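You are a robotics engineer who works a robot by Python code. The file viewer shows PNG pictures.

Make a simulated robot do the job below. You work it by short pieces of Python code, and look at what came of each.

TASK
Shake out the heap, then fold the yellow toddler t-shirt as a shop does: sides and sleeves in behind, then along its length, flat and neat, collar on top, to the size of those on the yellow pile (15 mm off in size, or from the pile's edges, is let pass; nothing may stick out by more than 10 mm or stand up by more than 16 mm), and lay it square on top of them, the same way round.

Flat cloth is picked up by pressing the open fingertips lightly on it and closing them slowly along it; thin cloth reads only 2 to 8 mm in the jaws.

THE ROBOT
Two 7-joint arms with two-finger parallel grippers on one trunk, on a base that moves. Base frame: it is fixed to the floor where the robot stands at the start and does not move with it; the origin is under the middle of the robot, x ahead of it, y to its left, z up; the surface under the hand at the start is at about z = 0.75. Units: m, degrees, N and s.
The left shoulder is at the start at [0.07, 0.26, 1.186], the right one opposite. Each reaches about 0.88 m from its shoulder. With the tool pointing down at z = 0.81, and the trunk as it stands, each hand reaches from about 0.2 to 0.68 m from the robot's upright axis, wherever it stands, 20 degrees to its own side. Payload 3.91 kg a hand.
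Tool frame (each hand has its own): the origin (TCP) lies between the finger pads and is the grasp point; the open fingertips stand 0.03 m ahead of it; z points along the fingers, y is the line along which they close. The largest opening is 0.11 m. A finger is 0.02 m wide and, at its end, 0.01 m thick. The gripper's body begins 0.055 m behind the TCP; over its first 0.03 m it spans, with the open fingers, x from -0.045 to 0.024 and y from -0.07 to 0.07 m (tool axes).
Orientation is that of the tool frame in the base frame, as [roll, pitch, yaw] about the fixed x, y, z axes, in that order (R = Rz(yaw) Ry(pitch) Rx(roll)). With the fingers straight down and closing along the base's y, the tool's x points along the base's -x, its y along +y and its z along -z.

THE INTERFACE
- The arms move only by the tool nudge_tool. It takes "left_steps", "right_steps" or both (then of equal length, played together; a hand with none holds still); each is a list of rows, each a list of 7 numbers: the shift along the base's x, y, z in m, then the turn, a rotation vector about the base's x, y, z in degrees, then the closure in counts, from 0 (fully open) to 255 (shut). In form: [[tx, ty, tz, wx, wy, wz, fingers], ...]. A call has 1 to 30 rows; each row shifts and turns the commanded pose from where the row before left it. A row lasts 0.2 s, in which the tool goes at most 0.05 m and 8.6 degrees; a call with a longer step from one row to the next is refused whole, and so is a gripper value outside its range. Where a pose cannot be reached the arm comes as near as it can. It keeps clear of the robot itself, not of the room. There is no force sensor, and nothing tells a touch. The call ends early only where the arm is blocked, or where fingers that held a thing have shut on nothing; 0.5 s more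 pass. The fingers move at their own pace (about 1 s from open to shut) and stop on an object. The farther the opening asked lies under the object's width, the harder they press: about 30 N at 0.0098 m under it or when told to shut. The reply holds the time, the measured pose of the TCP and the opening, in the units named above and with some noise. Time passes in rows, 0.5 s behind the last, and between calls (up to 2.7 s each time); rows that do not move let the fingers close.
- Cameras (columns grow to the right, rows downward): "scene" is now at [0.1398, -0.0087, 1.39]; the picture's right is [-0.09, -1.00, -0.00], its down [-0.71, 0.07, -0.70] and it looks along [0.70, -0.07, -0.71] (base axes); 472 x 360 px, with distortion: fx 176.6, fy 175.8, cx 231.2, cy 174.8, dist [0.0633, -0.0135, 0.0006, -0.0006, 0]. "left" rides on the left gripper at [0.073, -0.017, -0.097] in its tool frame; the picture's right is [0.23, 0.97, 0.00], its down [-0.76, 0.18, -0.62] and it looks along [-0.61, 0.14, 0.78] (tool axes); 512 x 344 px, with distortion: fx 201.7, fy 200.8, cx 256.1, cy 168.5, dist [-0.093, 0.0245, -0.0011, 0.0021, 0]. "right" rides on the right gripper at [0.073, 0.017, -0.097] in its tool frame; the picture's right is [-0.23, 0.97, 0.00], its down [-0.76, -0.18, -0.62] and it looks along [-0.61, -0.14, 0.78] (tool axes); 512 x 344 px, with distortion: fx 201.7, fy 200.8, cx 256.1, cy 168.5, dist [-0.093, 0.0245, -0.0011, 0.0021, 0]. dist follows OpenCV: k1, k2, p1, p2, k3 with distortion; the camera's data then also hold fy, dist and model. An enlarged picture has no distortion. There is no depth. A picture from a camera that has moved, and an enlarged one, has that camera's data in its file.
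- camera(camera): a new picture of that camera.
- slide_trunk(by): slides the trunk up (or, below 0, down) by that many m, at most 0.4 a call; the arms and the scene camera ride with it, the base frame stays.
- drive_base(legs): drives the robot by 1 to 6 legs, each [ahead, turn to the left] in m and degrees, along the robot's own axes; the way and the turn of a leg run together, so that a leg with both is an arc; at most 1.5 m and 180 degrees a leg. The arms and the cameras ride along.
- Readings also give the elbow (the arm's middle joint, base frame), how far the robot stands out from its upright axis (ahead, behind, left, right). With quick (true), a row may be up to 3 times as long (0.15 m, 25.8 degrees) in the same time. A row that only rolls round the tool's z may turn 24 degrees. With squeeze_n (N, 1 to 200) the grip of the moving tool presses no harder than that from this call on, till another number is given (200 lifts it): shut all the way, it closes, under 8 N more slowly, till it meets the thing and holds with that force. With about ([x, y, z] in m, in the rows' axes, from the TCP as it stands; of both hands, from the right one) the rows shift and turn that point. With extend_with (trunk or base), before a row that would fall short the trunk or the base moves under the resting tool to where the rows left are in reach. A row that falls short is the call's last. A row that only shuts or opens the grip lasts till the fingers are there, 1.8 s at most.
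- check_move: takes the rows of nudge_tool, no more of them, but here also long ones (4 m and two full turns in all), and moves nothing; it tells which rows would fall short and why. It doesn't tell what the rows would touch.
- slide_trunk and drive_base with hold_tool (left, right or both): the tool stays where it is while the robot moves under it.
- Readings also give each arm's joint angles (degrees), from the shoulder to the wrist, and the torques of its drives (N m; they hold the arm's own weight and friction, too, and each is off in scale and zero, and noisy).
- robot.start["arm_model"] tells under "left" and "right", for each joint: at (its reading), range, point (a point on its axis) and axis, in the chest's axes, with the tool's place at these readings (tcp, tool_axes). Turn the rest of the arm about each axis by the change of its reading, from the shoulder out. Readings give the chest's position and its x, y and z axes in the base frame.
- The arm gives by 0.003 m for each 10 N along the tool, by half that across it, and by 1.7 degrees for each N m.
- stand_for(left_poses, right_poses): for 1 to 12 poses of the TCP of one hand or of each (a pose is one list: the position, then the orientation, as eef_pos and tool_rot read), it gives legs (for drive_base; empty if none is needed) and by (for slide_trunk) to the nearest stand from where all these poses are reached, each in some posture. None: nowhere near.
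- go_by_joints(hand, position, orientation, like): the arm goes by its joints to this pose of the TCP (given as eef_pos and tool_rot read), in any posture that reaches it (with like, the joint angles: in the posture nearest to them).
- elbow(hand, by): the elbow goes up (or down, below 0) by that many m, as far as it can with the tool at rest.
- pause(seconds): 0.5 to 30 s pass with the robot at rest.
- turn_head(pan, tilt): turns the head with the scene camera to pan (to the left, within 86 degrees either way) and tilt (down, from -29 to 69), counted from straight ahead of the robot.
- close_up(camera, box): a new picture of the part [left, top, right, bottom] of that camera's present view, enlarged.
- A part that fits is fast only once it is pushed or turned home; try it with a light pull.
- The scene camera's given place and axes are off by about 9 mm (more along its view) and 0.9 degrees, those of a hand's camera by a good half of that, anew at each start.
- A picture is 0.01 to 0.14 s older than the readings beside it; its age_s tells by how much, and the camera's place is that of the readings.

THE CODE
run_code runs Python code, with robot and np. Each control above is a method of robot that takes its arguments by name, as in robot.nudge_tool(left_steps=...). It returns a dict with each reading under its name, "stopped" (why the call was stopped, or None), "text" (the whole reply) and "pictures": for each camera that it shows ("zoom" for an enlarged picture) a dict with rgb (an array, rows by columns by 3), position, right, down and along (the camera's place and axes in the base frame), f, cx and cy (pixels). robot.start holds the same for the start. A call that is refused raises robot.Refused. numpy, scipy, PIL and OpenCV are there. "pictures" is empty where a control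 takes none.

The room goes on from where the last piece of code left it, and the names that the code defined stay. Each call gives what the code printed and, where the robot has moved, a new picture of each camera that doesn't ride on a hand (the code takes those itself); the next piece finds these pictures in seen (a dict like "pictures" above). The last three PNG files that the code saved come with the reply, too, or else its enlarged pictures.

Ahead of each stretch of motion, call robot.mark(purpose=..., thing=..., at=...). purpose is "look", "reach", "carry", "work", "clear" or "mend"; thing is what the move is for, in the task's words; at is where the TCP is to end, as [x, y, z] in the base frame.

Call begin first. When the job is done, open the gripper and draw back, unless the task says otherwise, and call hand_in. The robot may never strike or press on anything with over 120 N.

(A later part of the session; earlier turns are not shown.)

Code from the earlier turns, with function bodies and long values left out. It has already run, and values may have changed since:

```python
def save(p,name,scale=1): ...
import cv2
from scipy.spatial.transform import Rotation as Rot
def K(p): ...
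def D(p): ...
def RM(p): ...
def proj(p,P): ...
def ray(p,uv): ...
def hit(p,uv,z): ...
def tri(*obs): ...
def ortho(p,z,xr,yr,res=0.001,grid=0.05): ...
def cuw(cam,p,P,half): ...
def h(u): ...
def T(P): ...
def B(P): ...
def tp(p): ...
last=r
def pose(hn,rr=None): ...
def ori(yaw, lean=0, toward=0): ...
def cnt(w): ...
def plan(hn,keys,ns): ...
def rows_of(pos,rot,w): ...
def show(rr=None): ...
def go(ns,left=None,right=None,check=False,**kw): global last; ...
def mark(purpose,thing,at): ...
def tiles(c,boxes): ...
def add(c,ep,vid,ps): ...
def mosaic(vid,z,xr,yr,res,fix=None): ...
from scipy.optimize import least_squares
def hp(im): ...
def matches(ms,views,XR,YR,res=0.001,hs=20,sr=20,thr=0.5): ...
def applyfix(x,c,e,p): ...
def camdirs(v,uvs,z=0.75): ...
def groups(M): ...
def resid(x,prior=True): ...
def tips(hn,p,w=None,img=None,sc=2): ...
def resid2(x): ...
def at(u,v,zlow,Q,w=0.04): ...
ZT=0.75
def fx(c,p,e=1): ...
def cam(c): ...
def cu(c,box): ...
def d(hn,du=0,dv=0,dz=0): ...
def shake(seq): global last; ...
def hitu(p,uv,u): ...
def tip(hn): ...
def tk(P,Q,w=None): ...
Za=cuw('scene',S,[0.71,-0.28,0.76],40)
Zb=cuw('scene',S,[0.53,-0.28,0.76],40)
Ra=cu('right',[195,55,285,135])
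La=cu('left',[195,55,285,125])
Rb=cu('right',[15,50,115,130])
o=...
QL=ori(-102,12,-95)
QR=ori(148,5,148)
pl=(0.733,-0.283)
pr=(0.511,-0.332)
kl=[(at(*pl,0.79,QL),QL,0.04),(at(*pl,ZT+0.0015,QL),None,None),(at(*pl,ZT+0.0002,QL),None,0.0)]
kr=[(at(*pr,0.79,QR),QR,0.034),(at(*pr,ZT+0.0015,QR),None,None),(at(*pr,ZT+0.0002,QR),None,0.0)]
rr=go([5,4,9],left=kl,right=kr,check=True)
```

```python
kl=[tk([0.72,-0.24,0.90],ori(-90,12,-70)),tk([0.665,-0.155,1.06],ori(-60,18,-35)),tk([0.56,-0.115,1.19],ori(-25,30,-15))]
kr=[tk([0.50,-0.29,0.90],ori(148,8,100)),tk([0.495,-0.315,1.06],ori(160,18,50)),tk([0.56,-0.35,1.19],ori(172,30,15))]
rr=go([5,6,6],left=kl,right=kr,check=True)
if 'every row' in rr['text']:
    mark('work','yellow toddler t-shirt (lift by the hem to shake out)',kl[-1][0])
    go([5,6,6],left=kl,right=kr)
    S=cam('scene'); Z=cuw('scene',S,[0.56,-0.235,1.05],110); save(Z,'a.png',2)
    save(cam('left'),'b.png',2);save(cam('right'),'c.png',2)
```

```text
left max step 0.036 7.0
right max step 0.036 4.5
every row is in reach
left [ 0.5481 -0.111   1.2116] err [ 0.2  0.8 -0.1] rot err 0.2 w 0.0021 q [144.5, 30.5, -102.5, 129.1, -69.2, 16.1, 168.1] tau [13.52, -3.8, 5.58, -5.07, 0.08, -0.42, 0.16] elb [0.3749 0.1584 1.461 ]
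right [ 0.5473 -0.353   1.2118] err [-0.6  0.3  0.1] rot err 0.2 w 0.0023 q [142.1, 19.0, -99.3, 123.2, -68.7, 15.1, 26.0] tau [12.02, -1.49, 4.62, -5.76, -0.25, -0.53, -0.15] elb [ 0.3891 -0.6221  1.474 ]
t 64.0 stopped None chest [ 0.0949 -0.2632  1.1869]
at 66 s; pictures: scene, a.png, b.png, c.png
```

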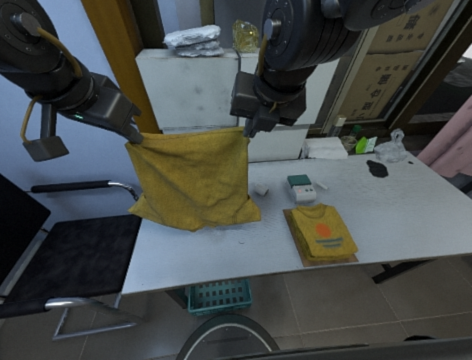

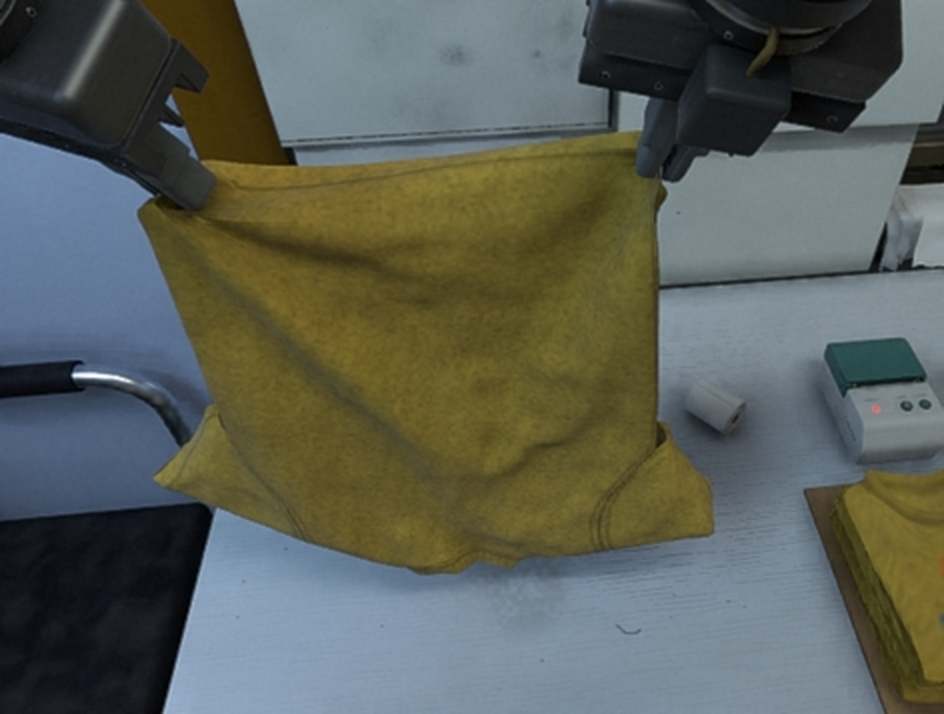

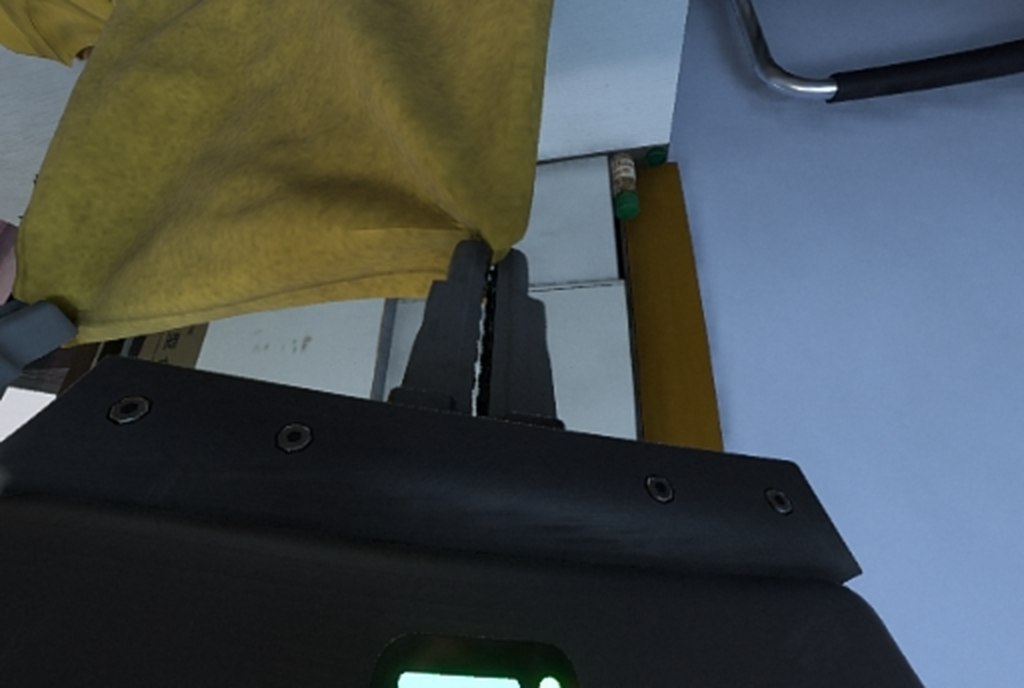

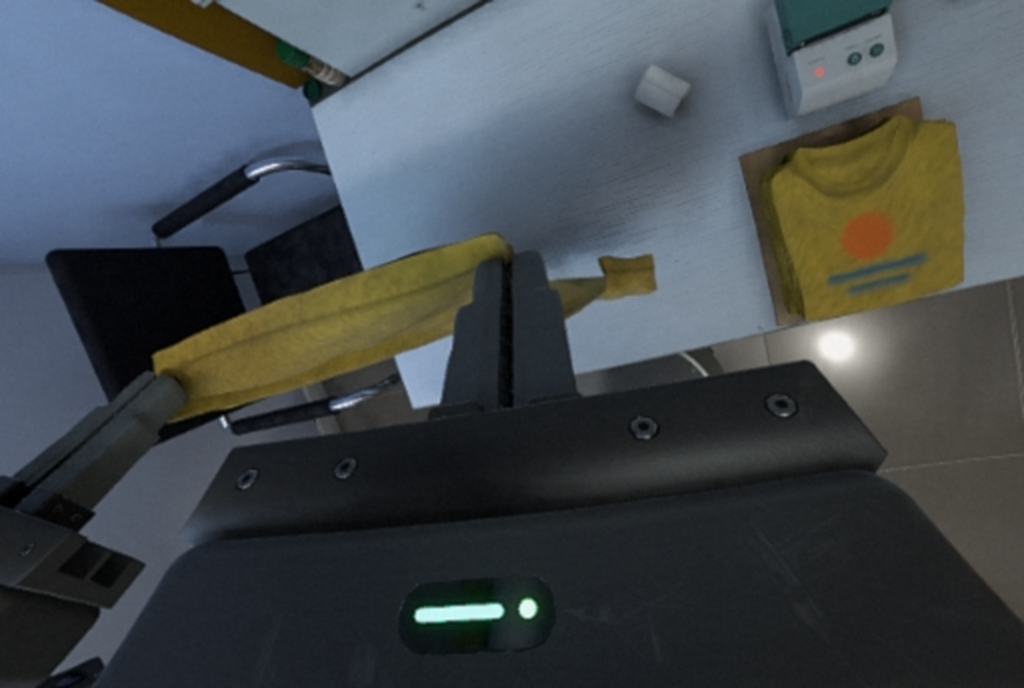

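```python
for nm,uv in(('collarL',(425,574)),('collarR',(515,567)),('cuffL top',(153,478)),('cuffL low',(210,405)),('cuffR top',(715,533)),('cuffR low',(665,422)),('armpitR',(657,445)),('armpitL',(222,430)),('shL',(310,540)),('shR',(600,552)),('hemL',(137,210))): print(nm,hitu(Z,h(uv),0.56))
Rn=cam('right')
print(tri((Z,h((715,533))),(Rn,h((654,290)))),tri((Z,h((715,533))),(Rn,h((654,257)))))
def arc(u0,L,drag,angs):
    return [(u0+(L+drag*a/90)*np.sin(np.radians(a))+drag*0.3*min(a/20,1),ZT+0.008+L*np.cos(np.radians(a))) for a in angs]
print(np.array(arc(0.395,0.365,0.03,[0,20,40,60,78,89])))
```

```text
collarL [[ 0.56   -0.17    0.7783]]
collarR [[ 0.56   -0.249   0.7756]]
cuffL top [[ 0.56   -0.0073  0.9531]]
cuffL low [[ 0.56   -0.0708  1.0259]]
cuffR top [[ 0.56   -0.4272  0.8032]]
cuffR low [[ 0.56   -0.3691  0.9696]]
armpitR [[ 0.56   -0.3652  0.9423]]
armpitL [[ 0.56   -0.0697  0.9999]]
shL [[ 0.56   -0.0894  0.8523]]
shR [[ 0.56   -0.3251  0.7884]]
hemL [[ 0.56   -0.0872  1.1765]]
(array([ 0.5084, -0.4011,  0.8984]), array([0.0021, 0.0021])) (array([ 0.5379, -0.4123,  0.846 ]), array([0.0043, 0.0043]))
[[0.395  1.123 ]
 [0.5311 1.101 ]
 [0.6472 1.0376]
 [0.7374 0.9405]
 [0.7865 0.8339]
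 [0.7986 0.7644]]
at 67 s; pictures: none, as the robot has not moved
```

```python
Ra=cu('right',[255,100,345,170]); S=cam('scene'); Za=cu('scene',[195,175,275,235]); Zb=cu('scene',[120,180,215,245])
save(Ra,'a.png',2);save(Za,'b.png',2);save(Zb,'c.png',2)
```

```text
at 67 s; pictures: a.png, b.png, c.png
```

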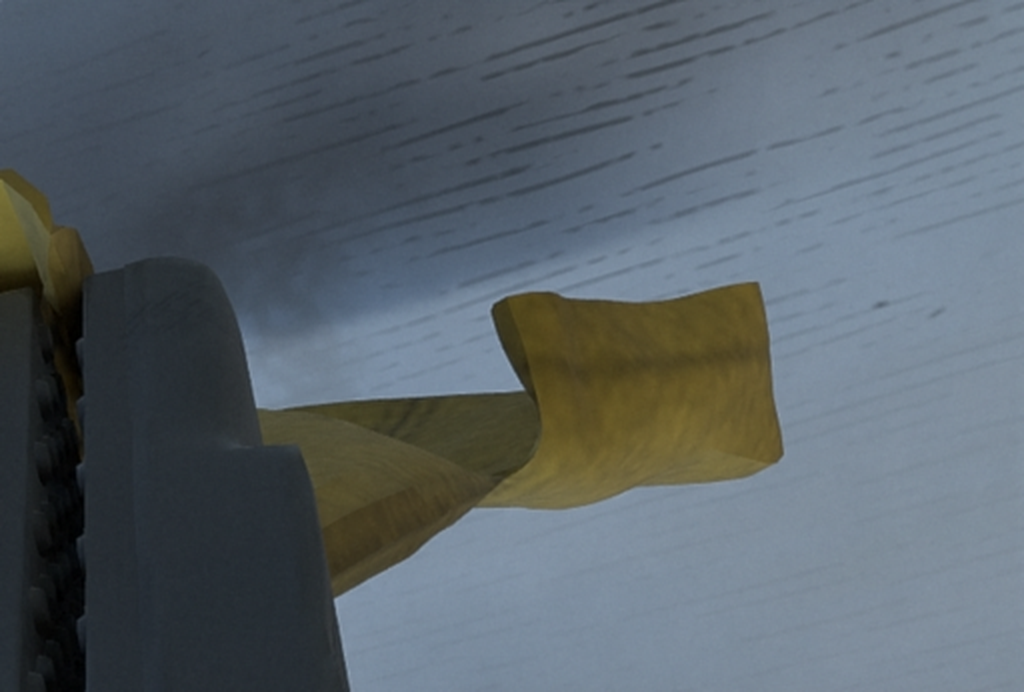

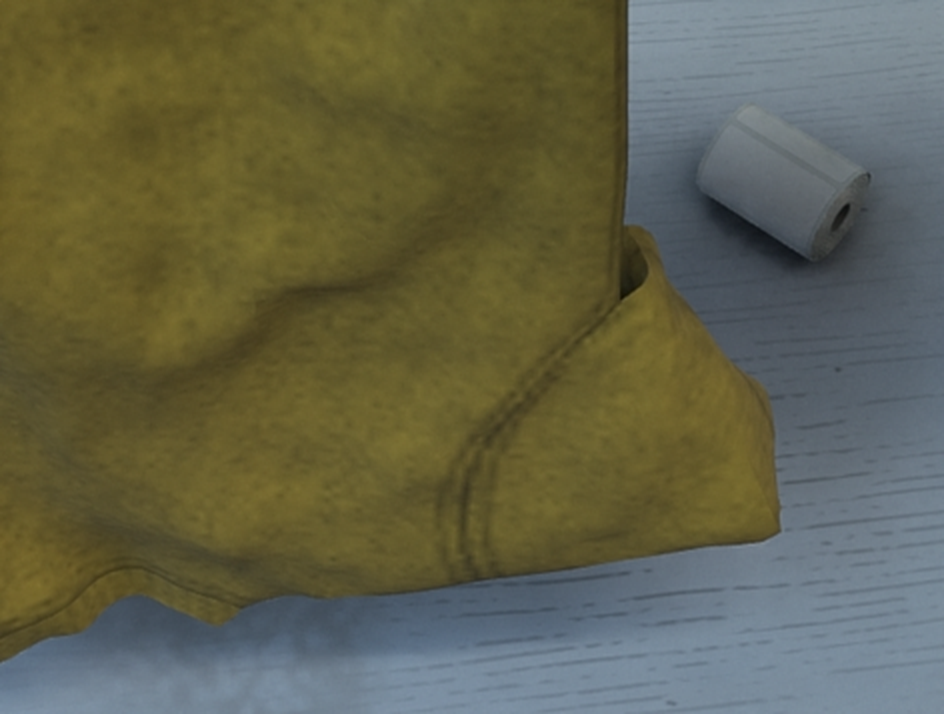

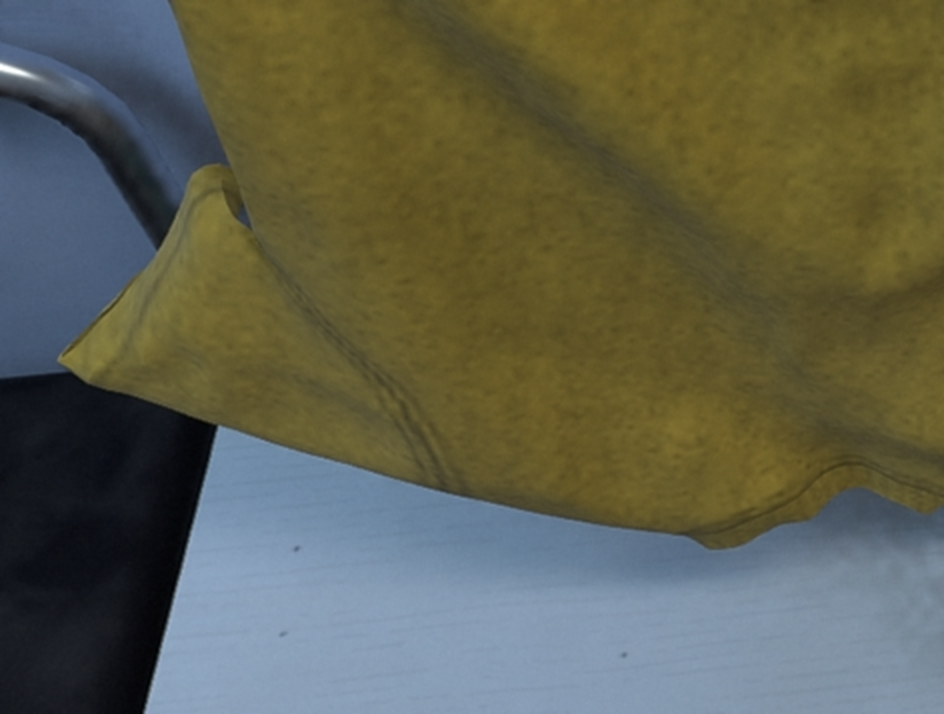

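```python
print(tri((Za,h((780,533))),(Ra,h((783,458)))),tri((Za,h((635,227))),(Ra,h((500,300)))),tri((Za,h((620,298))),(Ra,h((497,485)))),tri((Za,h((765,392))),(Ra,h((758,283)))))
print(hitu(Za,h((220,625)),0.52),hitu(Za,h((220,625)),0.51))
def lay(A,vl,vr,yl,yr,leans):
    kl=[tk([u,vl,z],ori(y,l,-10)) for (u,z),y,l in zip(A,yl,leans)]
    kr=[tk([u,vr,z],ori(y,l,10)) for (u,z),y,l in zip(A,yr,leans)]
    return kl,kr
A=[(0.435,1.14),(0.53,1.085),(0.64,1.02),(0.73,0.93),(0.785,0.83),(0.81,0.766)]
kl,kr=lay(A,-0.112,-0.352,[-40,-35,-30,-25,-20,-20],[170]*6,[15,20,25,25,25,25])
rr=go([6,4,4,4,4,4],left=kl,right=kr,check=True)
```

```text
(array([ 0.5061, -0.4016,  0.9011]), array([0.0002, 0.0002])) (array([ 0.5551, -0.3631,  0.9771]), array([0.0017, 0.0017])) (array([ 0.525 , -0.3545,  0.9883]), array([0.0005, 0.0005])) (array([ 0.5433, -0.4046,  0.9118]), array([0.0004, 0.0004]))
[[ 0.52   -0.2488  0.853 ]] [[ 0.51   -0.2497  0.872 ]]
left max step 0.033 4.2
right max step 0.033 3.0
every row is in reach
at 67 s; pictures: scene
```

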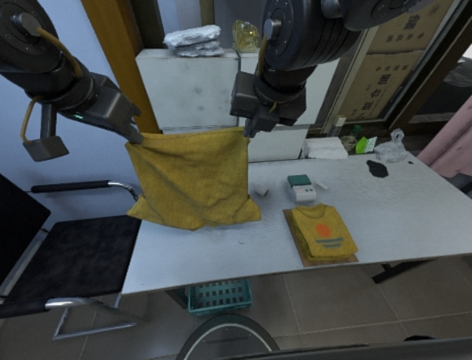

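```python
A=[(0.44,1.125),(0.535,1.075),(0.635,1.015),(0.715,0.93),(0.765,0.835),(0.79,0.763)]
kl,kr=lay(A,-0.112,-0.352,[-40,-35,-30,-25,-20,-20],[170]*6,[15,20,22,22,22,20])
rr=go([7,4,4,4,4,5],left=kl,right=kr,check=True)
if 'every row' in rr['text']:
    mark('work','yellow toddler t-shirt (lay flat, face down)',kl[-1][0])
    go([7,4,4,4,4,5],left=kl,right=kr)
    S=cam('scene'); Z=cuw('scene',S,[0.6,-0.225,0.76],85); save(Z,'a.png',2)
    save(ortho(Z,0.755,(0.38,0.86),(-0.48,0.04),0.0006,0.02),'b.png')
    save(cam('left'),'c.png',2)
```

```text
left max step 0.031 3.6
right max step 0.031 2.5
left hand would fall short: row 8 (row 8: joint 1, 4 at its end (1 is at the shoulder); short by 0.018 m and 2.0 degrees; another posture of the arm reaches the last pose; with extend_with the robot looks for a place from which the rows are in reach)
at 67 s; pictures: scene
```

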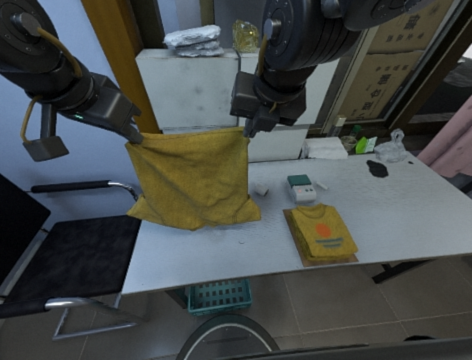

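```python
A=[(0.45,1.12),(0.535,1.075),(0.635,1.015),(0.715,0.93),(0.765,0.835),(0.79,0.763)]
kl,kr=lay(A,-0.112,-0.352,[-40,-35,-30,-25,-20,-20],[170]*6,[3,12,18,20,20,20])
rr=go([7,4,4,4,4,5],left=kl,right=kr,check=True)
if 'every row' in rr['text']:
    mark('work','yellow toddler t-shirt (lay flat, face down)',kl[-1][0])
    go([7,4,4,4,4,5],left=kl,right=kr)
    S=cam('scene'); Z=cuw('scene',S,[0.6,-0.225,0.76],85); save(Z,'a.png',2)
    save(ortho(Z,0.755,(0.38,0.86),(-0.48,0.04),0.0006,0.02),'b.png')
    save(cam('left'),'c.png',2)
```

```text
left max step 0.030 5.2
right max step 0.030 4.5
every row is in reach
left [ 0.7813 -0.1103  0.7875] err [-0.3  0.2  1. ] rot err 0.2 w 0.0021 q [87.1, 12.7, -121.6, 65.0, -45.5, -4.5, 127.6] tau [24.37, 0.3, 4.83, -1.07, 0.26, -0.08, 0.01] elb [0.5429 0.0476 1.151 ]
right [ 0.7809 -0.353   0.7866] err [-0.7  0.4  0.1] rot err 0.2 w 0.0023 q [86.0, 1.1, -122.8, 55.7, -46.8, -0.8, -19.8] tau [22.1, -2.6, 4.14, -2.88, 0.28, -0.2, -0.17] elb [ 0.5378 -0.5116  1.143 ]
t 73.2 stopped None chest [ 0.0943 -0.2632  1.1863]
at 73 s; pictures: scene, a.png, b.png, c.png
```

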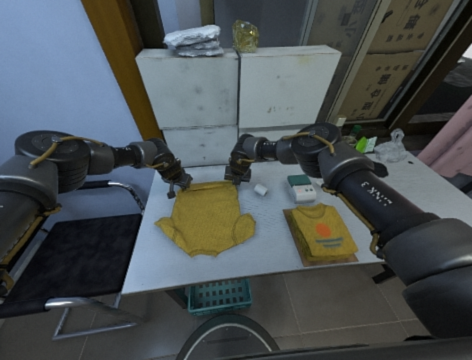

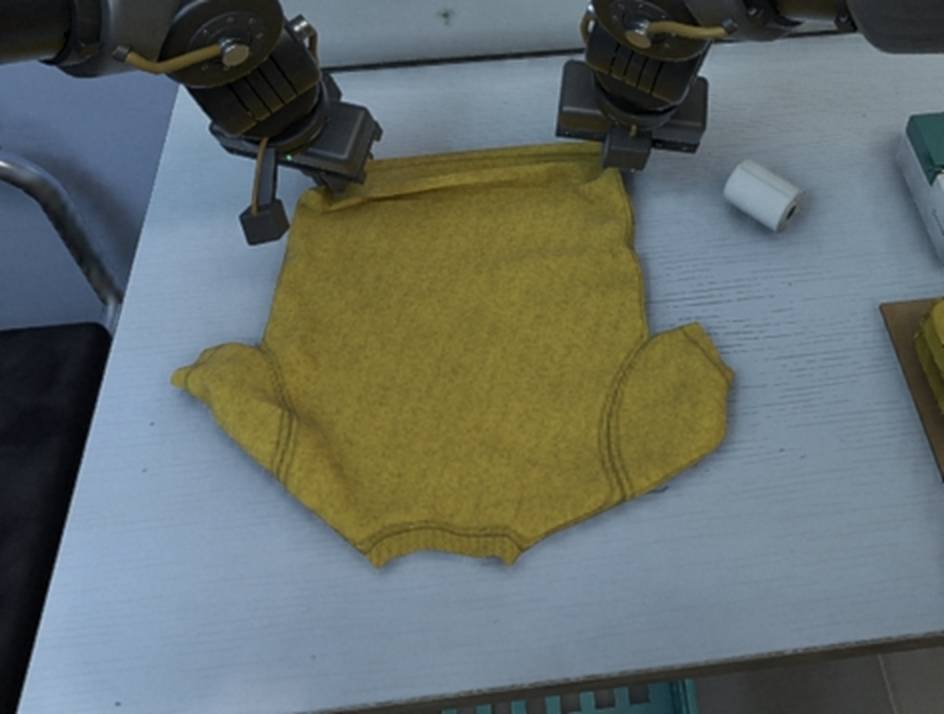

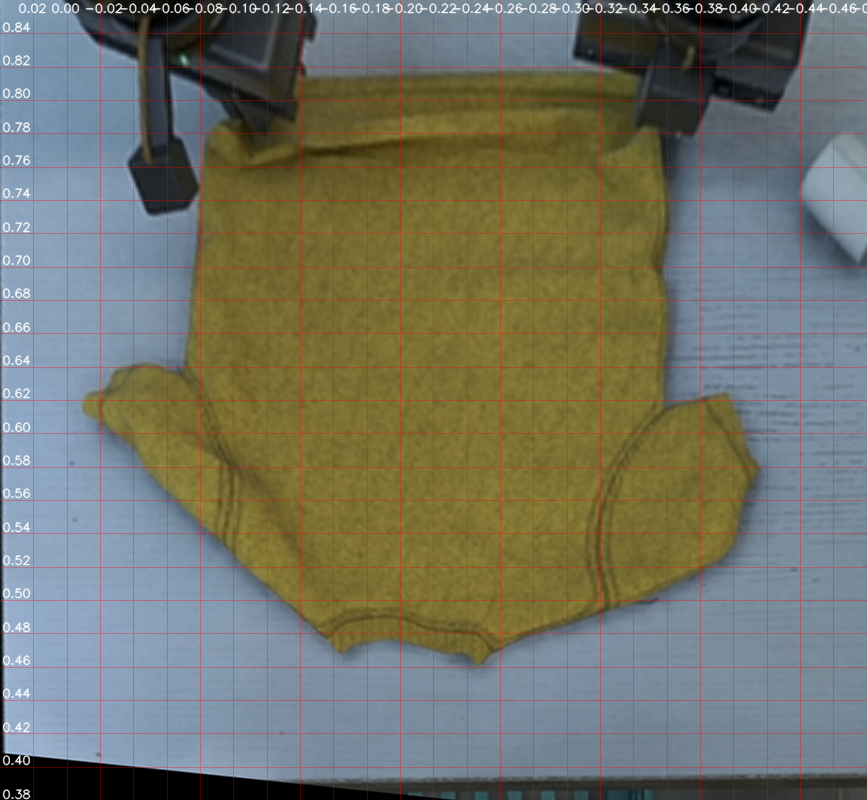

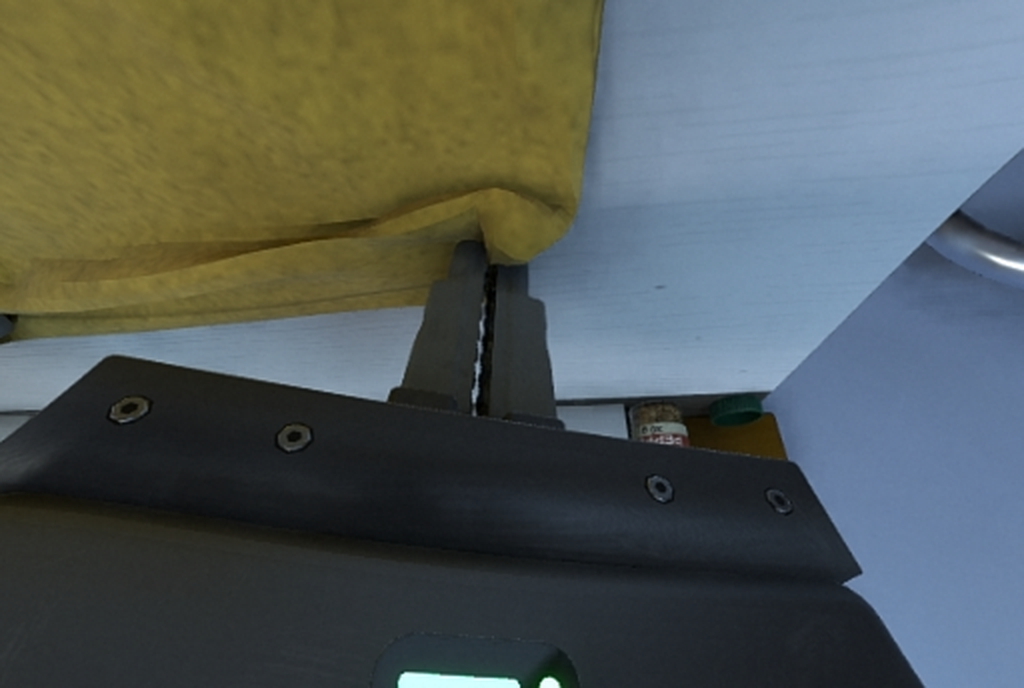

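```python
kl=[(d('left',0.002,0.002,0.002),None,0.03),(d('left',0.012,0.012,0.04),ori(-15,15,0),0.04),tk([0.80,-0.08,0.85],ori(-10,15,0),0.04),tk([0.80,-0.075,0.86],ori(-5,15,0),0.04)]
kr=[(d('right',0.002,-0.002,0.002),None,0.03),(d('right',0.012,-0.01,0.05),ori(165,20,10),0.04),tk([0.63,-0.28,0.88],ori(85,15,30),0.04),tk([0.555,-0.08,0.86],ori(5,15,20),0.04)]
rr=go([3,3,11,11],left=kl,right=kr,check=True)
kr2=[(d('right',0.002,-0.002,0.002),None,0.03),(d('right',0.012,-0.01,0.05),ori(165,20,10),0.04),tk([0.63,-0.28,0.88],ori(160,15,30),0.04),tk([0.555,-0.08,0.86],ori(155,15,20),0.04)]
rr=go([3,3,7,7],left=kl,right=kr2,check=True)
# also the grasp poses after each
for k_,n_,y in((kr,[3,3,7,7,4],-15),(kr2,[3,3,7,7,4],155)):
    go(n_,left=kl+[tk([0.815,-0.08,0.756],ori(0,15,0))],right=k_+[tk([0.59,-0.015,0.756],ori(y,18,-15))],check=True)
```

```text
left max step 0.016 2.9
right max step 0.025 8.4
right hand would fall short: row 28 (row 28: joint 2, 5, 7 at its end (1 is at the shoulder); short by 0.011 m and 4.0 degrees; no clear posture reaches the last pose from here; it does with the tool turned by [8.0, 12.0, 3.0] degrees about the base axes; with extend_with the robot looks for a place from which the rows are in reach)
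left max step 0.016 2.9
right max step 0.038 1.9
right hand would fall short: row 20 (row 20: joint 2, 5 at its end (1 is at the shoulder); short by 0.011 m and 0.0 degrees; no clear posture reaches the last pose from here; it does with the tool turned by [14.0, -5.0, 3.0] degrees about the base axes; with extend_with the robot looks for a place from which the rows are in reach)
left max step 0.033 2.9
right max step 0.040 13.1
right hand would fall short: row 20, 21, 22, 23, 24 (row 20: joint 2, 5, 7 at its end (1 is at the shoulder); short by 0.013 m and 5.0 degrees; no clear posture reaches the last pose from here; it does with the tool turned by [28.0, -4.0, 9.0] degrees about the base axes; with extend_with the robot looks for a place from which the rows are in reach)
left max step 0.033 2.9
right max step 0.040 3.0
right hand would fall short: row 20, 21, 22, 23, 24 (row 20: joint 2, 5 at its end (1 is at the shoulder); short by 0.011 m and 1.0 degrees; no clear posture reaches the last pose from here; it does with the tool turned by [27.0, -9.0, 9.0] degrees about the base axes; with extend_with the robot looks for a place from which the rows are in reach)
at 73 s; pictures: scene
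```

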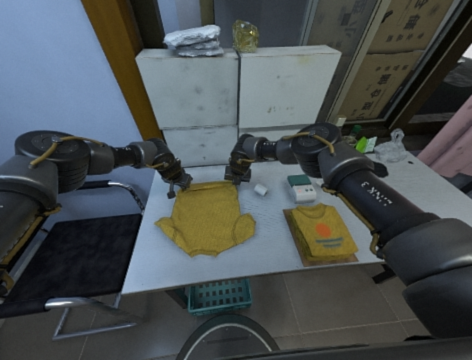

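```python
kl=[(d('left',0.002,0.002,0.002),None,0.03),(d('left',0.012,0.012,0.04),ori(-17,20,-5),0.04),tk([0.795,-0.07,0.86],ori(-10,22,0),0.04)]
kr=[(d('right',0.002,-0.002,0.002),None,0.03),(d('right',0.012,-0.01,0.05),ori(168,20,10),0.04),tk([0.60,-0.33,0.92],ori(160,12,20),0.04)]
rr=go([3,3,8],left=kl,right=kr,check=True)
if 'every row' in rr['text']:
    mark('clear','yellow toddler t-shirt (hem)',kl[-1][0])
    go([3,3,8],left=kl,right=kr)
    S=cam('scene'); Z=cuw('scene',S,[0.62,-0.215,0.76],80); 
    save(ortho(Z,0.755,(0.42,0.88),(-0.48,0.04),0.0006,0.02),'a.png')
    L=cam('left');R=cam('right');save(L,'b.png',2);save(R,'c.png',2)
```

```text
left max step 0.016 1.2
right max step 0.037 1.8
every row is in reach
left [ 0.7862 -0.0692  0.883 ] err [ 0.6  0.8 -0.2] rot err 0.3 w 0.0403 q [96.9, 19.0, -117.8, 74.6, -55.3, -5.6, 138.1] tau [25.21, -1.2, 6.15, -1.94, 0.57, -0.28, 0.04] elb [0.536  0.0878 1.216 ]
right [ 0.5939 -0.3308  0.9446] err [-1.2  1.   0.1] rot err 0.2 w 0.0398 q [103.6, 11.4, -105.4, 108.7, -70.9, -3.0, 26.2] tau [18.91, -1.3, 6.85, -2.34, -0.07, -0.04, -0.12] elb [ 0.5284 -0.5759  1.267 ]
t 81.3 stopped None chest [ 0.0947 -0.2626  1.1858]
at 81 s; pictures: scene, a.png, b.png, c.png
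```

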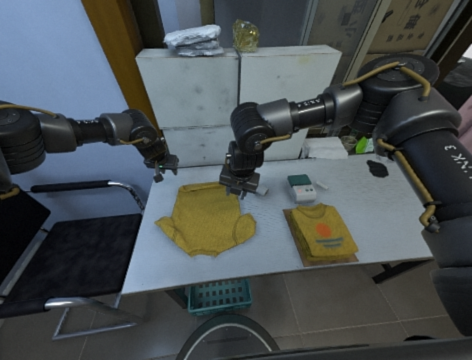

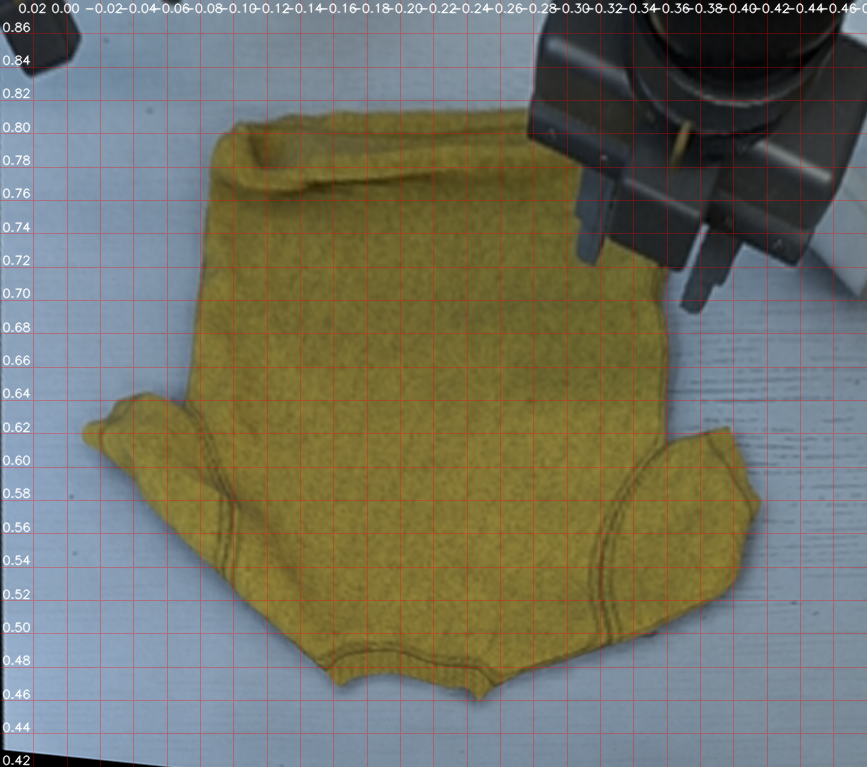

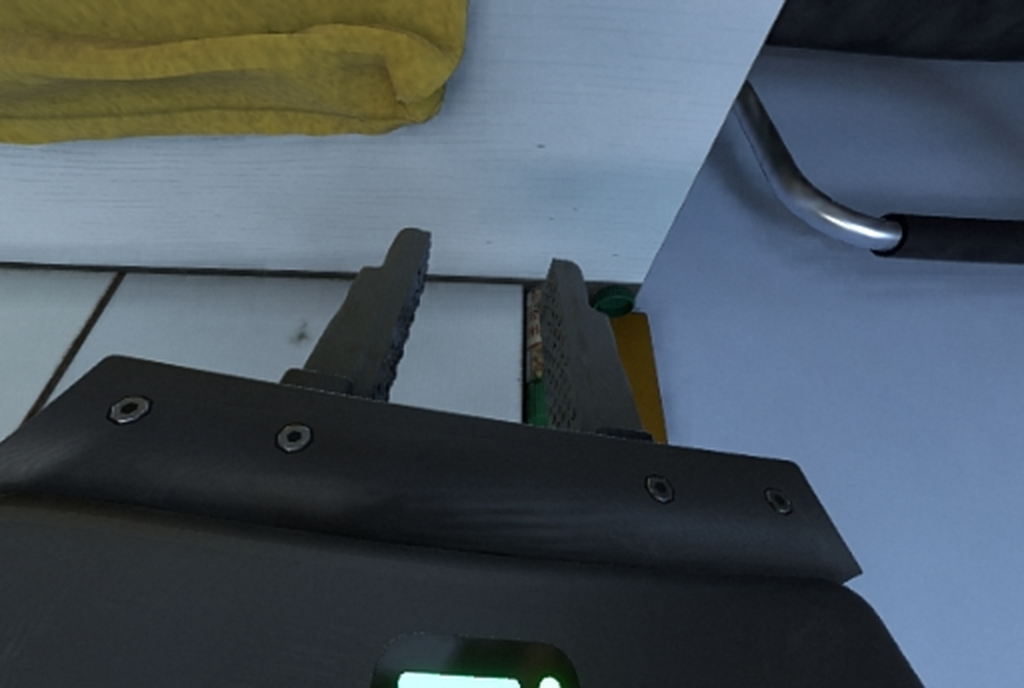

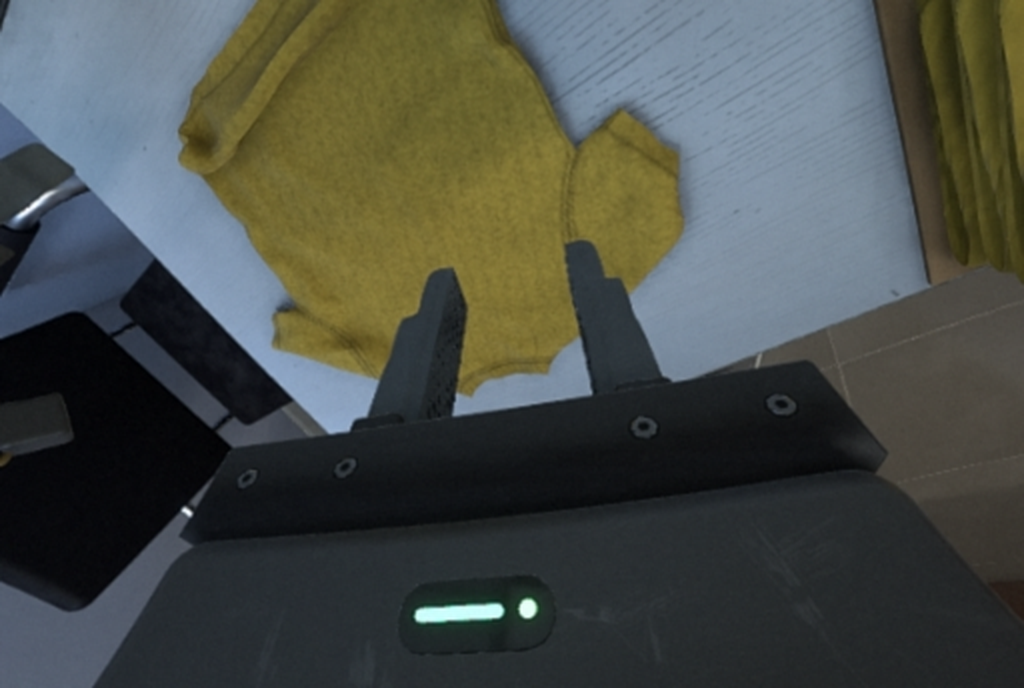

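```python
La=cu('left',[155,0,255,75]);Ra=cu('right',[75,30,165,95]);Za=cuw('scene',S,[0.58,-0.07,0.76],40);Zb=cuw('scene',S,[0.77,-0.13,0.76],40);Rb=cu('right',[120,135,210,198])
def duo(a,b,name): 
    A=cv2.resize(a['rgb'],None,fx=2,fy=2,interpolation=cv2.INTER_CUBIC);Bb=cv2.resize(b['rgb'],None,fx=2,fy=2,interpolation=cv2.INTER_CUBIC)
    Hh=max(A.shape[0],Bb.shape[0]); pad=lambda x:np.pad(x,((0,Hh-x.shape[0]),(0,0),(0,0)))
    save(np.hstack([pad(A),pad(Bb)]),name)
def enh(p,g=1.5):
    q=dict(p); q['rgb']=np.clip(p['rgb'].astype(float)*g,0,255).astype(np.uint8); return q
duo(enh(La),enh(Ra),'a.png');duo(enh(Za),enh(Rb),'b.png');save(enh(Zb),'c.png',2)
```

```text
at 81 s; pictures: b.png, c.png
```

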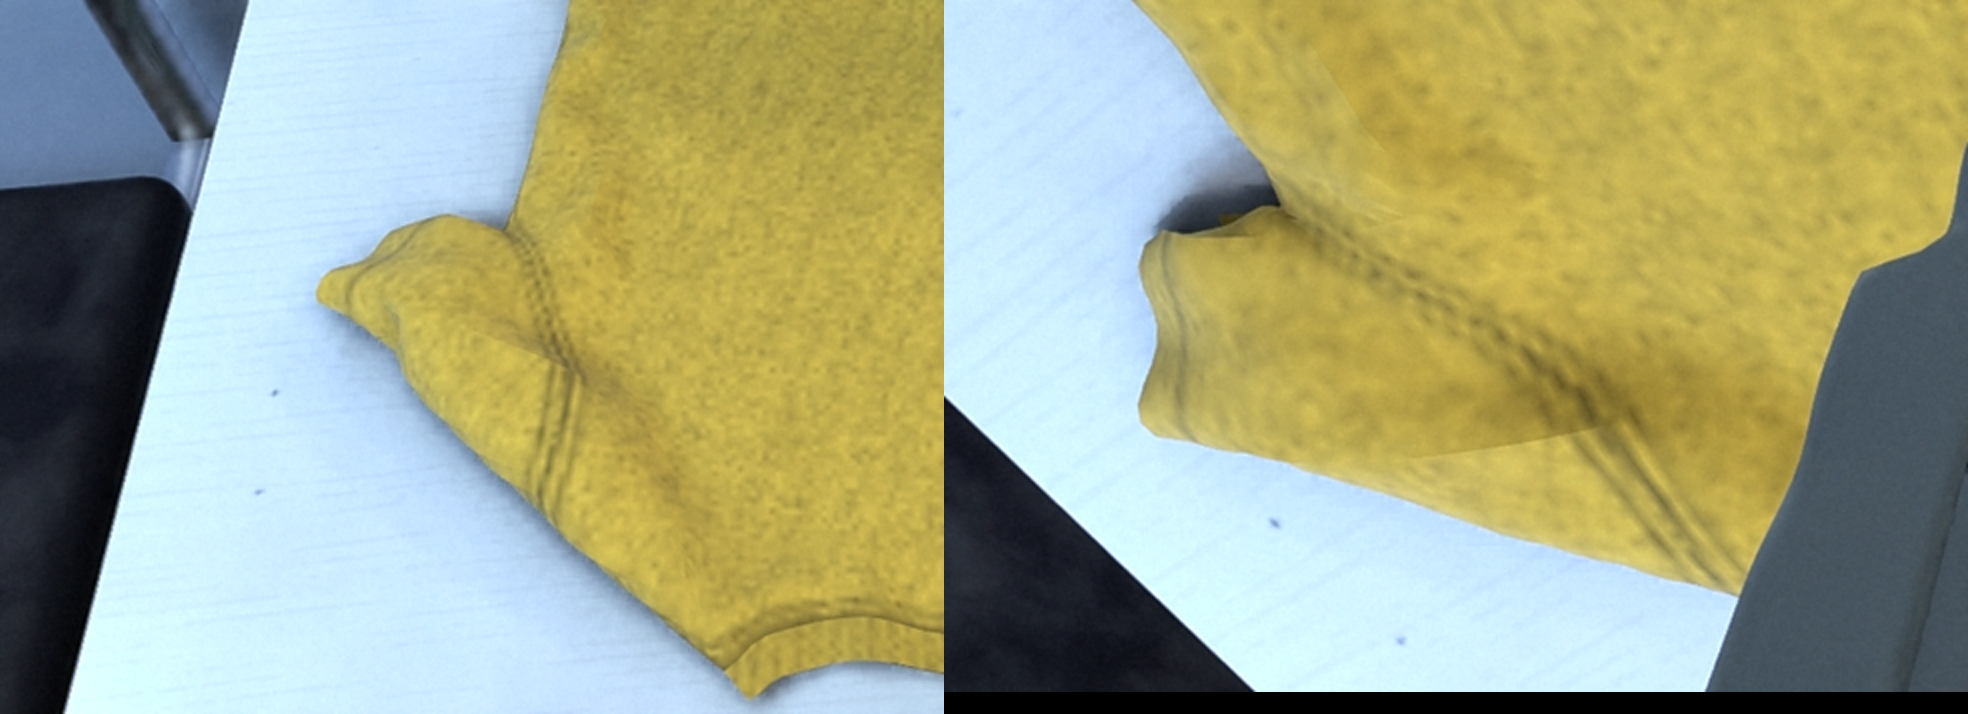

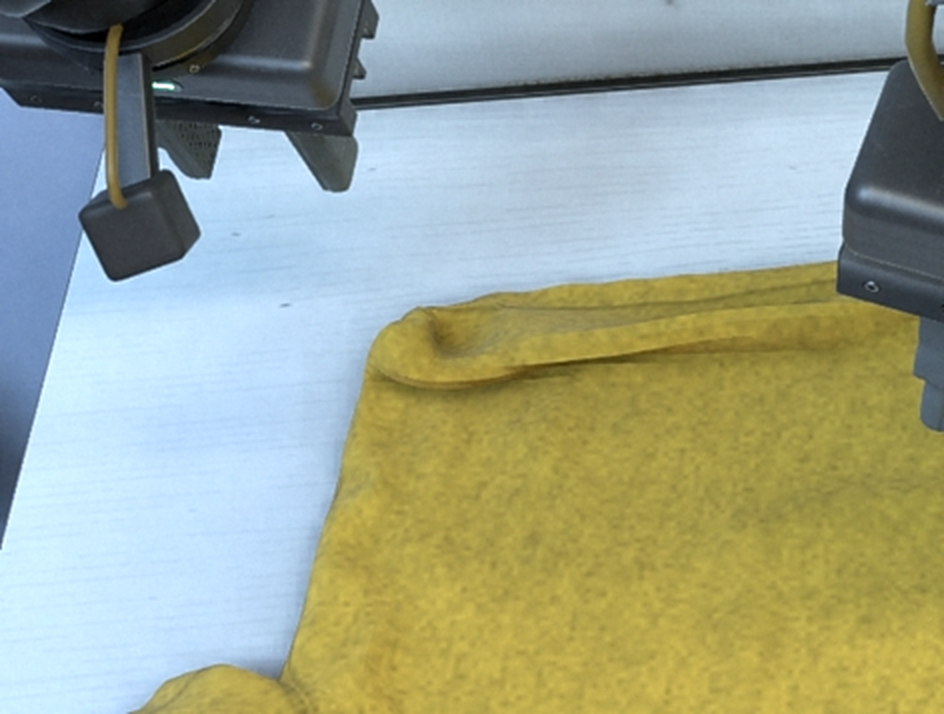

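```python
save(enh(La),'a.png',2);save(enh(Ra),'b.png',2)
```

```text
at 81 s; pictures: a.png, b.png
```

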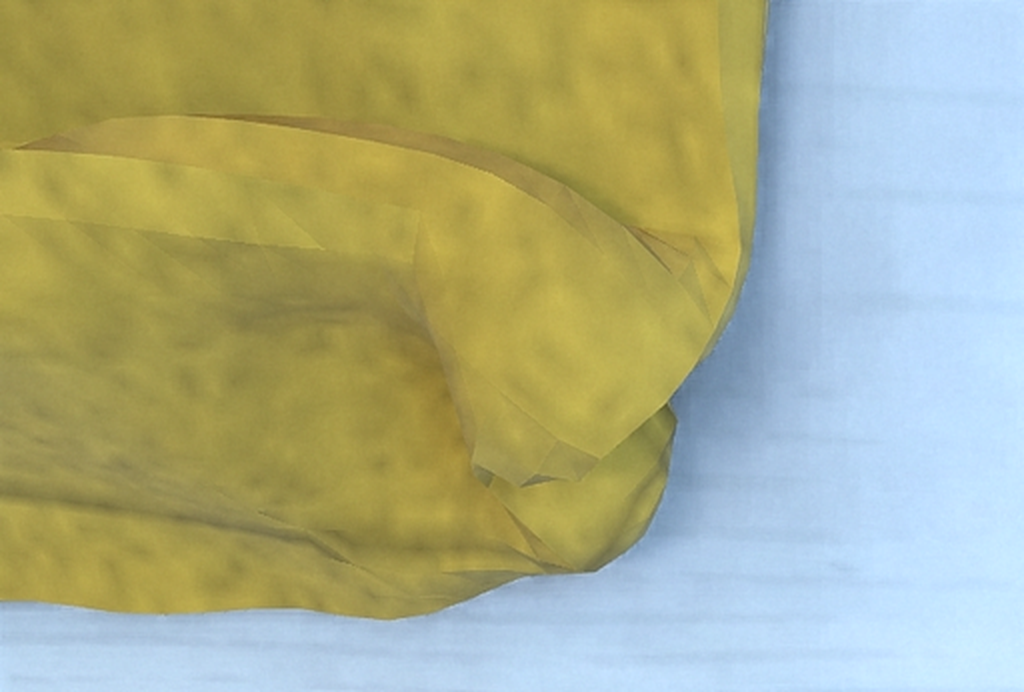

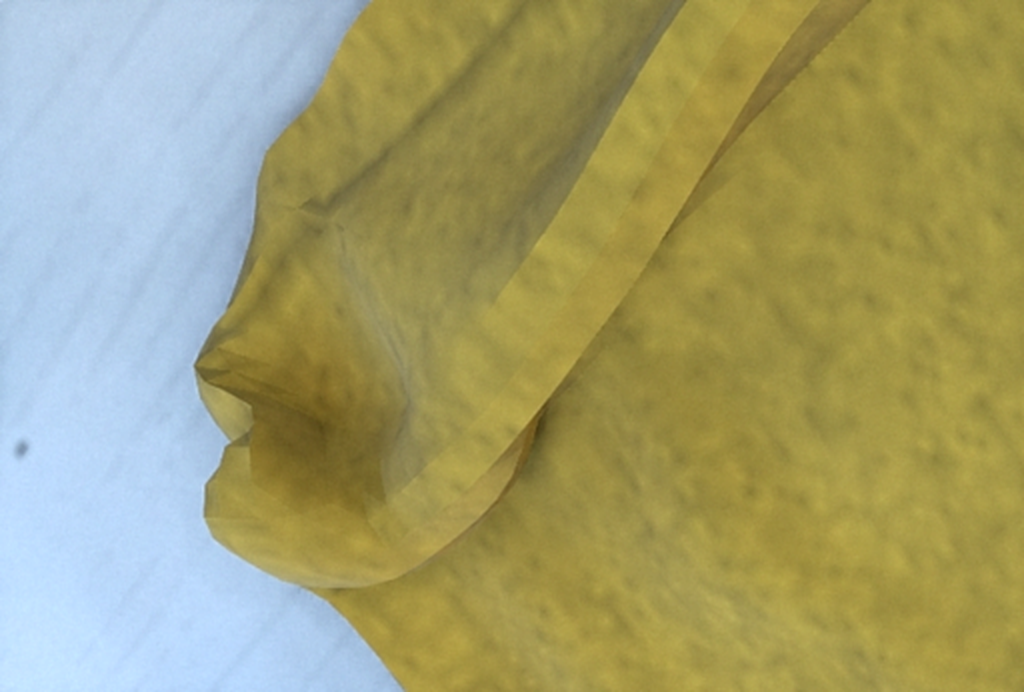

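```python
print('band bit',tri((La,h((590,572))),(Ra,h((197,365)))),'notch',tri((La,h((480,470))),(Ra,h((232,442)))),'hem',tri((La,h((395,617))),(Ra,h((266,150)))))
print('tip',tri((Za,h((318,293))),(Rb,h((201,425)))),'cuff',tri((Za,h((440,215))),(Rb,h((216,235)))),'armpit',tri((Za,h((507,228))),(Rb,h((337,207)))))
AM=robot.start['arm_model']
def fk(hn,q):
    m=AM[hn]; R=np.eye(3); t=np.zeros(3); pts=[]
    for i in range(7):
        p=np.array(m['point'][i]); Ri=Rot.from_rotvec(np.array(m['axis'][i])/np.linalg.norm(m['axis'][i])*np.radians(q[i]-m['at'][i])).as_matrix()
        pts.append(R@p+t); t=t+R@(p-Ri@p); R=R@Ri
    return R@np.array(m['tcp'])+t, R@np.array(m['tool_axes']).T, np.array(pts)
def ik(hn,P,Q,head,cz,q0=None,c=(0.0945,-0.263)):
    Rc=Rot.from_euler('z',head,degrees=True).as_matrix(); p=Rc.T@(np.array(P)-np.array([*c,cz])); Rt_=Rc.T@Q.as_matrix()
    rg=np.array(AM[hn]['range']); q0=np.array(q0 if q0 is not None else last[hn+'_joint angles'],float); q0=np.clip(q0,rg[:,0]+4,rg[:,1]-4)
    def f(q):
        a,b,_=fk(hn,q); return np.r_[(a-p)*1000,Rot.from_matrix(b@Rt_.T).as_rotvec()*300,(q-q0)*0.004]
    s_=least_squares(f,q0,bounds=(rg[:,0]+3,rg[:,1]-3),max_nfev=60); return np.linalg.norm(s_.fun[:6]),s_.x
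print(np.array(fk('left',last['left_joint angles'])[0]))
tests=[('left','hem flat',[0.84,-0.11,0.757],ori(-90,15,-90)),('left','hemL seam',[0.825,-0.08,0.755],ori(0,25,0)),('left','hemL end',[0.82,-0.19,0.765],ori(0,25,0)),
('right','slvL',[0.605,-0.02,0.755],ori(150,15,60)),('right','slvL out',[0.57,0.0,0.80],ori(160,25,80)),('right','slvL end',[0.55,-0.26,0.765],ori(190,25,90))]
for head in(-0.8,10,15,20):
  for cz in(1.186,1.09):
    print(head,cz,[(n,round(ik(hn,tk(P,Q)[0],Q,head,cz)[0],1)) for hn,n,P,Q in tests])
```

```text
band bit (array([ 0.7998, -0.1048,  0.7642]), array([0.0002, 0.0002])) notch (array([ 0.7826, -0.1118,  0.7767]), array([0.0006, 0.0006])) hem (array([ 0.8158, -0.1337,  0.7515]), array([0.0003, 0.0003]))
tip (array([ 0.615 , -0.0117,  0.7623]), array([0.002, 0.002])) cuff (array([ 0.6414, -0.0482,  0.7614]), array([0.0014, 0.0014])) armpit (array([ 0.6342, -0.072 ,  0.7596]), array([0.0007, 0.0007]))
[ 0.6885  0.2043 -0.3024]
-0.8 1.186 [('hem flat', np.float64(27.7)), ('hemL seam', np.float64(0.0)), ('hemL end', np.float64(0.0)), ('slvL', np.float64(47.6)), ('slvL out', np.float64(17.0)), ('slvL end', np.float64(0.0))]
-0.8 1.09 [('hem flat', np.float64(13.7)), ('hemL seam', np.float64(0.0)), ('hemL end', np.float64(0.0)), ('slvL', np.float64(44.6)), ('slvL out', np.float64(14.6)), ('slvL end', np.float64(0.0))]
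10 1.186 [('hem flat', np.float64(68.4)), ('hemL seam', np.float64(0.0)), ('hemL end', np.float64(0.0)), ('slvL', np.float64(0.0)), ('slvL out', np.float64(0.0)), ('slvL end', np.float64(0.0))]
10 1.09 [('hem flat', np.float64(52.5)), ('hemL seam', np.float64(0.0)), ('hemL end', np.float64(1.4)), ('slvL', np.float64(0.0)), ('slvL out', np.float64(0.0)), ('slvL end', np.float64(0.0))]
15 1.186 [('hem flat', np.float64(87.5)), ('hemL seam', np.float64(0.0)), ('hemL end', np.float64(22.8)), ('slvL', np.float64(0.0)), ('slvL out', np.float64(0.0)), ('slvL end', np.float64(0.0))]
15 1.09 [('hem flat', np.float64(71.1)), ('hemL seam', np.float64(0.0)), ('hemL end', np.float64(12.4)), ('slvL', np.float64(0.0)), ('slvL out', np.float64(0.0)), ('slvL end', np.float64(0.0))]
20 1.186 [('hem flat', np.float64(107.1)), ('hemL seam', np.float64(20.8)), ('hemL end', np.float64(52.0)), ('slvL', np.float64(0.0)), ('slvL out', np.float64(0.0)), ('slvL end', np.float64(0.0))]
20 1.09 [('hem flat', np.float64(90.5)), ('hemL seam', np.float64(19.3)), ('hemL end', np.float64(44.8)), ('slvL', np.float64(0.0)), ('slvL out', np.float64(0.0)), ('slvL end', np.float64(0.0))]
at 81 s; pictures: none, as the robot has not moved
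```

```python
QL=ori(-60,18,-60); pl=(0.811,-0.121)
kl=[(at(*pl,0.785,QL),QL,0.04),(at(*pl,ZT+0.0015,QL),None,None),(at(pl[0]-0.004,pl[1]-0.002,ZT+0.0005,QL),None,0.0)]
kl2=[tk([0.822,-0.112,0.795],ori(-72,22,-35)),tk([0.828,-0.110,0.775],ori(-78,22,-30))]
rr=go([7,4,9,5,3],left=kl+kl2,check=True)
if 'every row' in rr['text']:
    mark('work','yellow toddler t-shirt (smooth the hem)',kl2[-1][0])
    go([7,4,9,5,3],left=kl+kl2)
    S=cam('scene'); Z=cuw('scene',S,[0.62,-0.215,0.76],80); 
    save(ortho(Z,0.755,(0.42,0.88),(-0.48,0.04),0.0006,0.02),'a.png')
    L=cam('left');save(L,'b.png',2);Ra=cu('right',[60,0,220,110]);save(enh(Ra),'c.png',2)
```

```text
left max step 0.015 9.0
every row is in reach
left max step 0.015 9.0
Traceback (most recent call last):
  File "code38", line 8, in <module>
    go([7,4,9,5,3],left=kl+kl2)
    ~~^^^^^^^^^^^^^^^^^^^^^^^^^
  File "code8", line 41, in go
    if not check and (m1>0.05*lim or m2>8.6*lim): raise Exception('step too long')
                                                  ^^^^^^^^^^^^^^^^^^^^^^^^^^^^^^^^
Exception: step too long
at 81 s; pictures: scene
```

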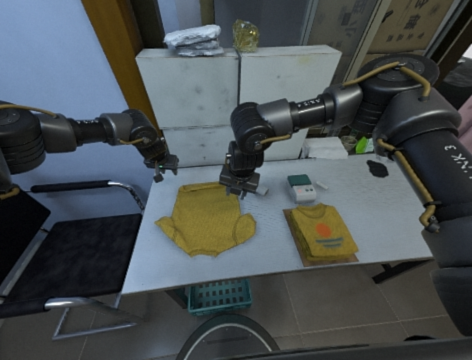

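```python
mark('work','yellow toddler t-shirt (smooth the hem)',kl2[-1][0])
go([8,4,9,5,3],left=kl+kl2)
S=cam('scene'); Z=cuw('scene',S,[0.62,-0.215,0.76],80); 
save(ortho(Z,0.755,(0.42,0.88),(-0.48,0.04),0.0006,0.02),'a.png')
L=cam('left');save(L,'b.png',2);Ra=cu('right',[60,0,220,110]);save(enh(Ra),'c.png',2)
```

```text
left [ 0.82   -0.105   0.7985] err [0.1 0.3 0.3] rot err 0.3 w 0.0018 q [87.5, 11.7, -125.8, 54.2, -37.0, 9.8, 66.3] tau [26.4, -1.2, 5.94, -2.82, 0.94, -0.2, 0.03] elb [0.5432 0.0425 1.151 ]
right [ 0.5942 -0.3311  0.9446] err [-0.9  0.7  0.1] rot err 0.1 w 0.0398 q [103.7, 11.4, -105.4, 108.7, -70.9, -2.9, 26.0] tau [18.46, -0.64, 6.6, -2.19, 0.04, -0.1, -0.11] elb [ 0.5274 -0.5758  1.267 ]
t 89.4 stopped None chest [ 0.0948 -0.2631  1.1853]
at 90 s; pictures: scene, a.png, b.png, c.png
```

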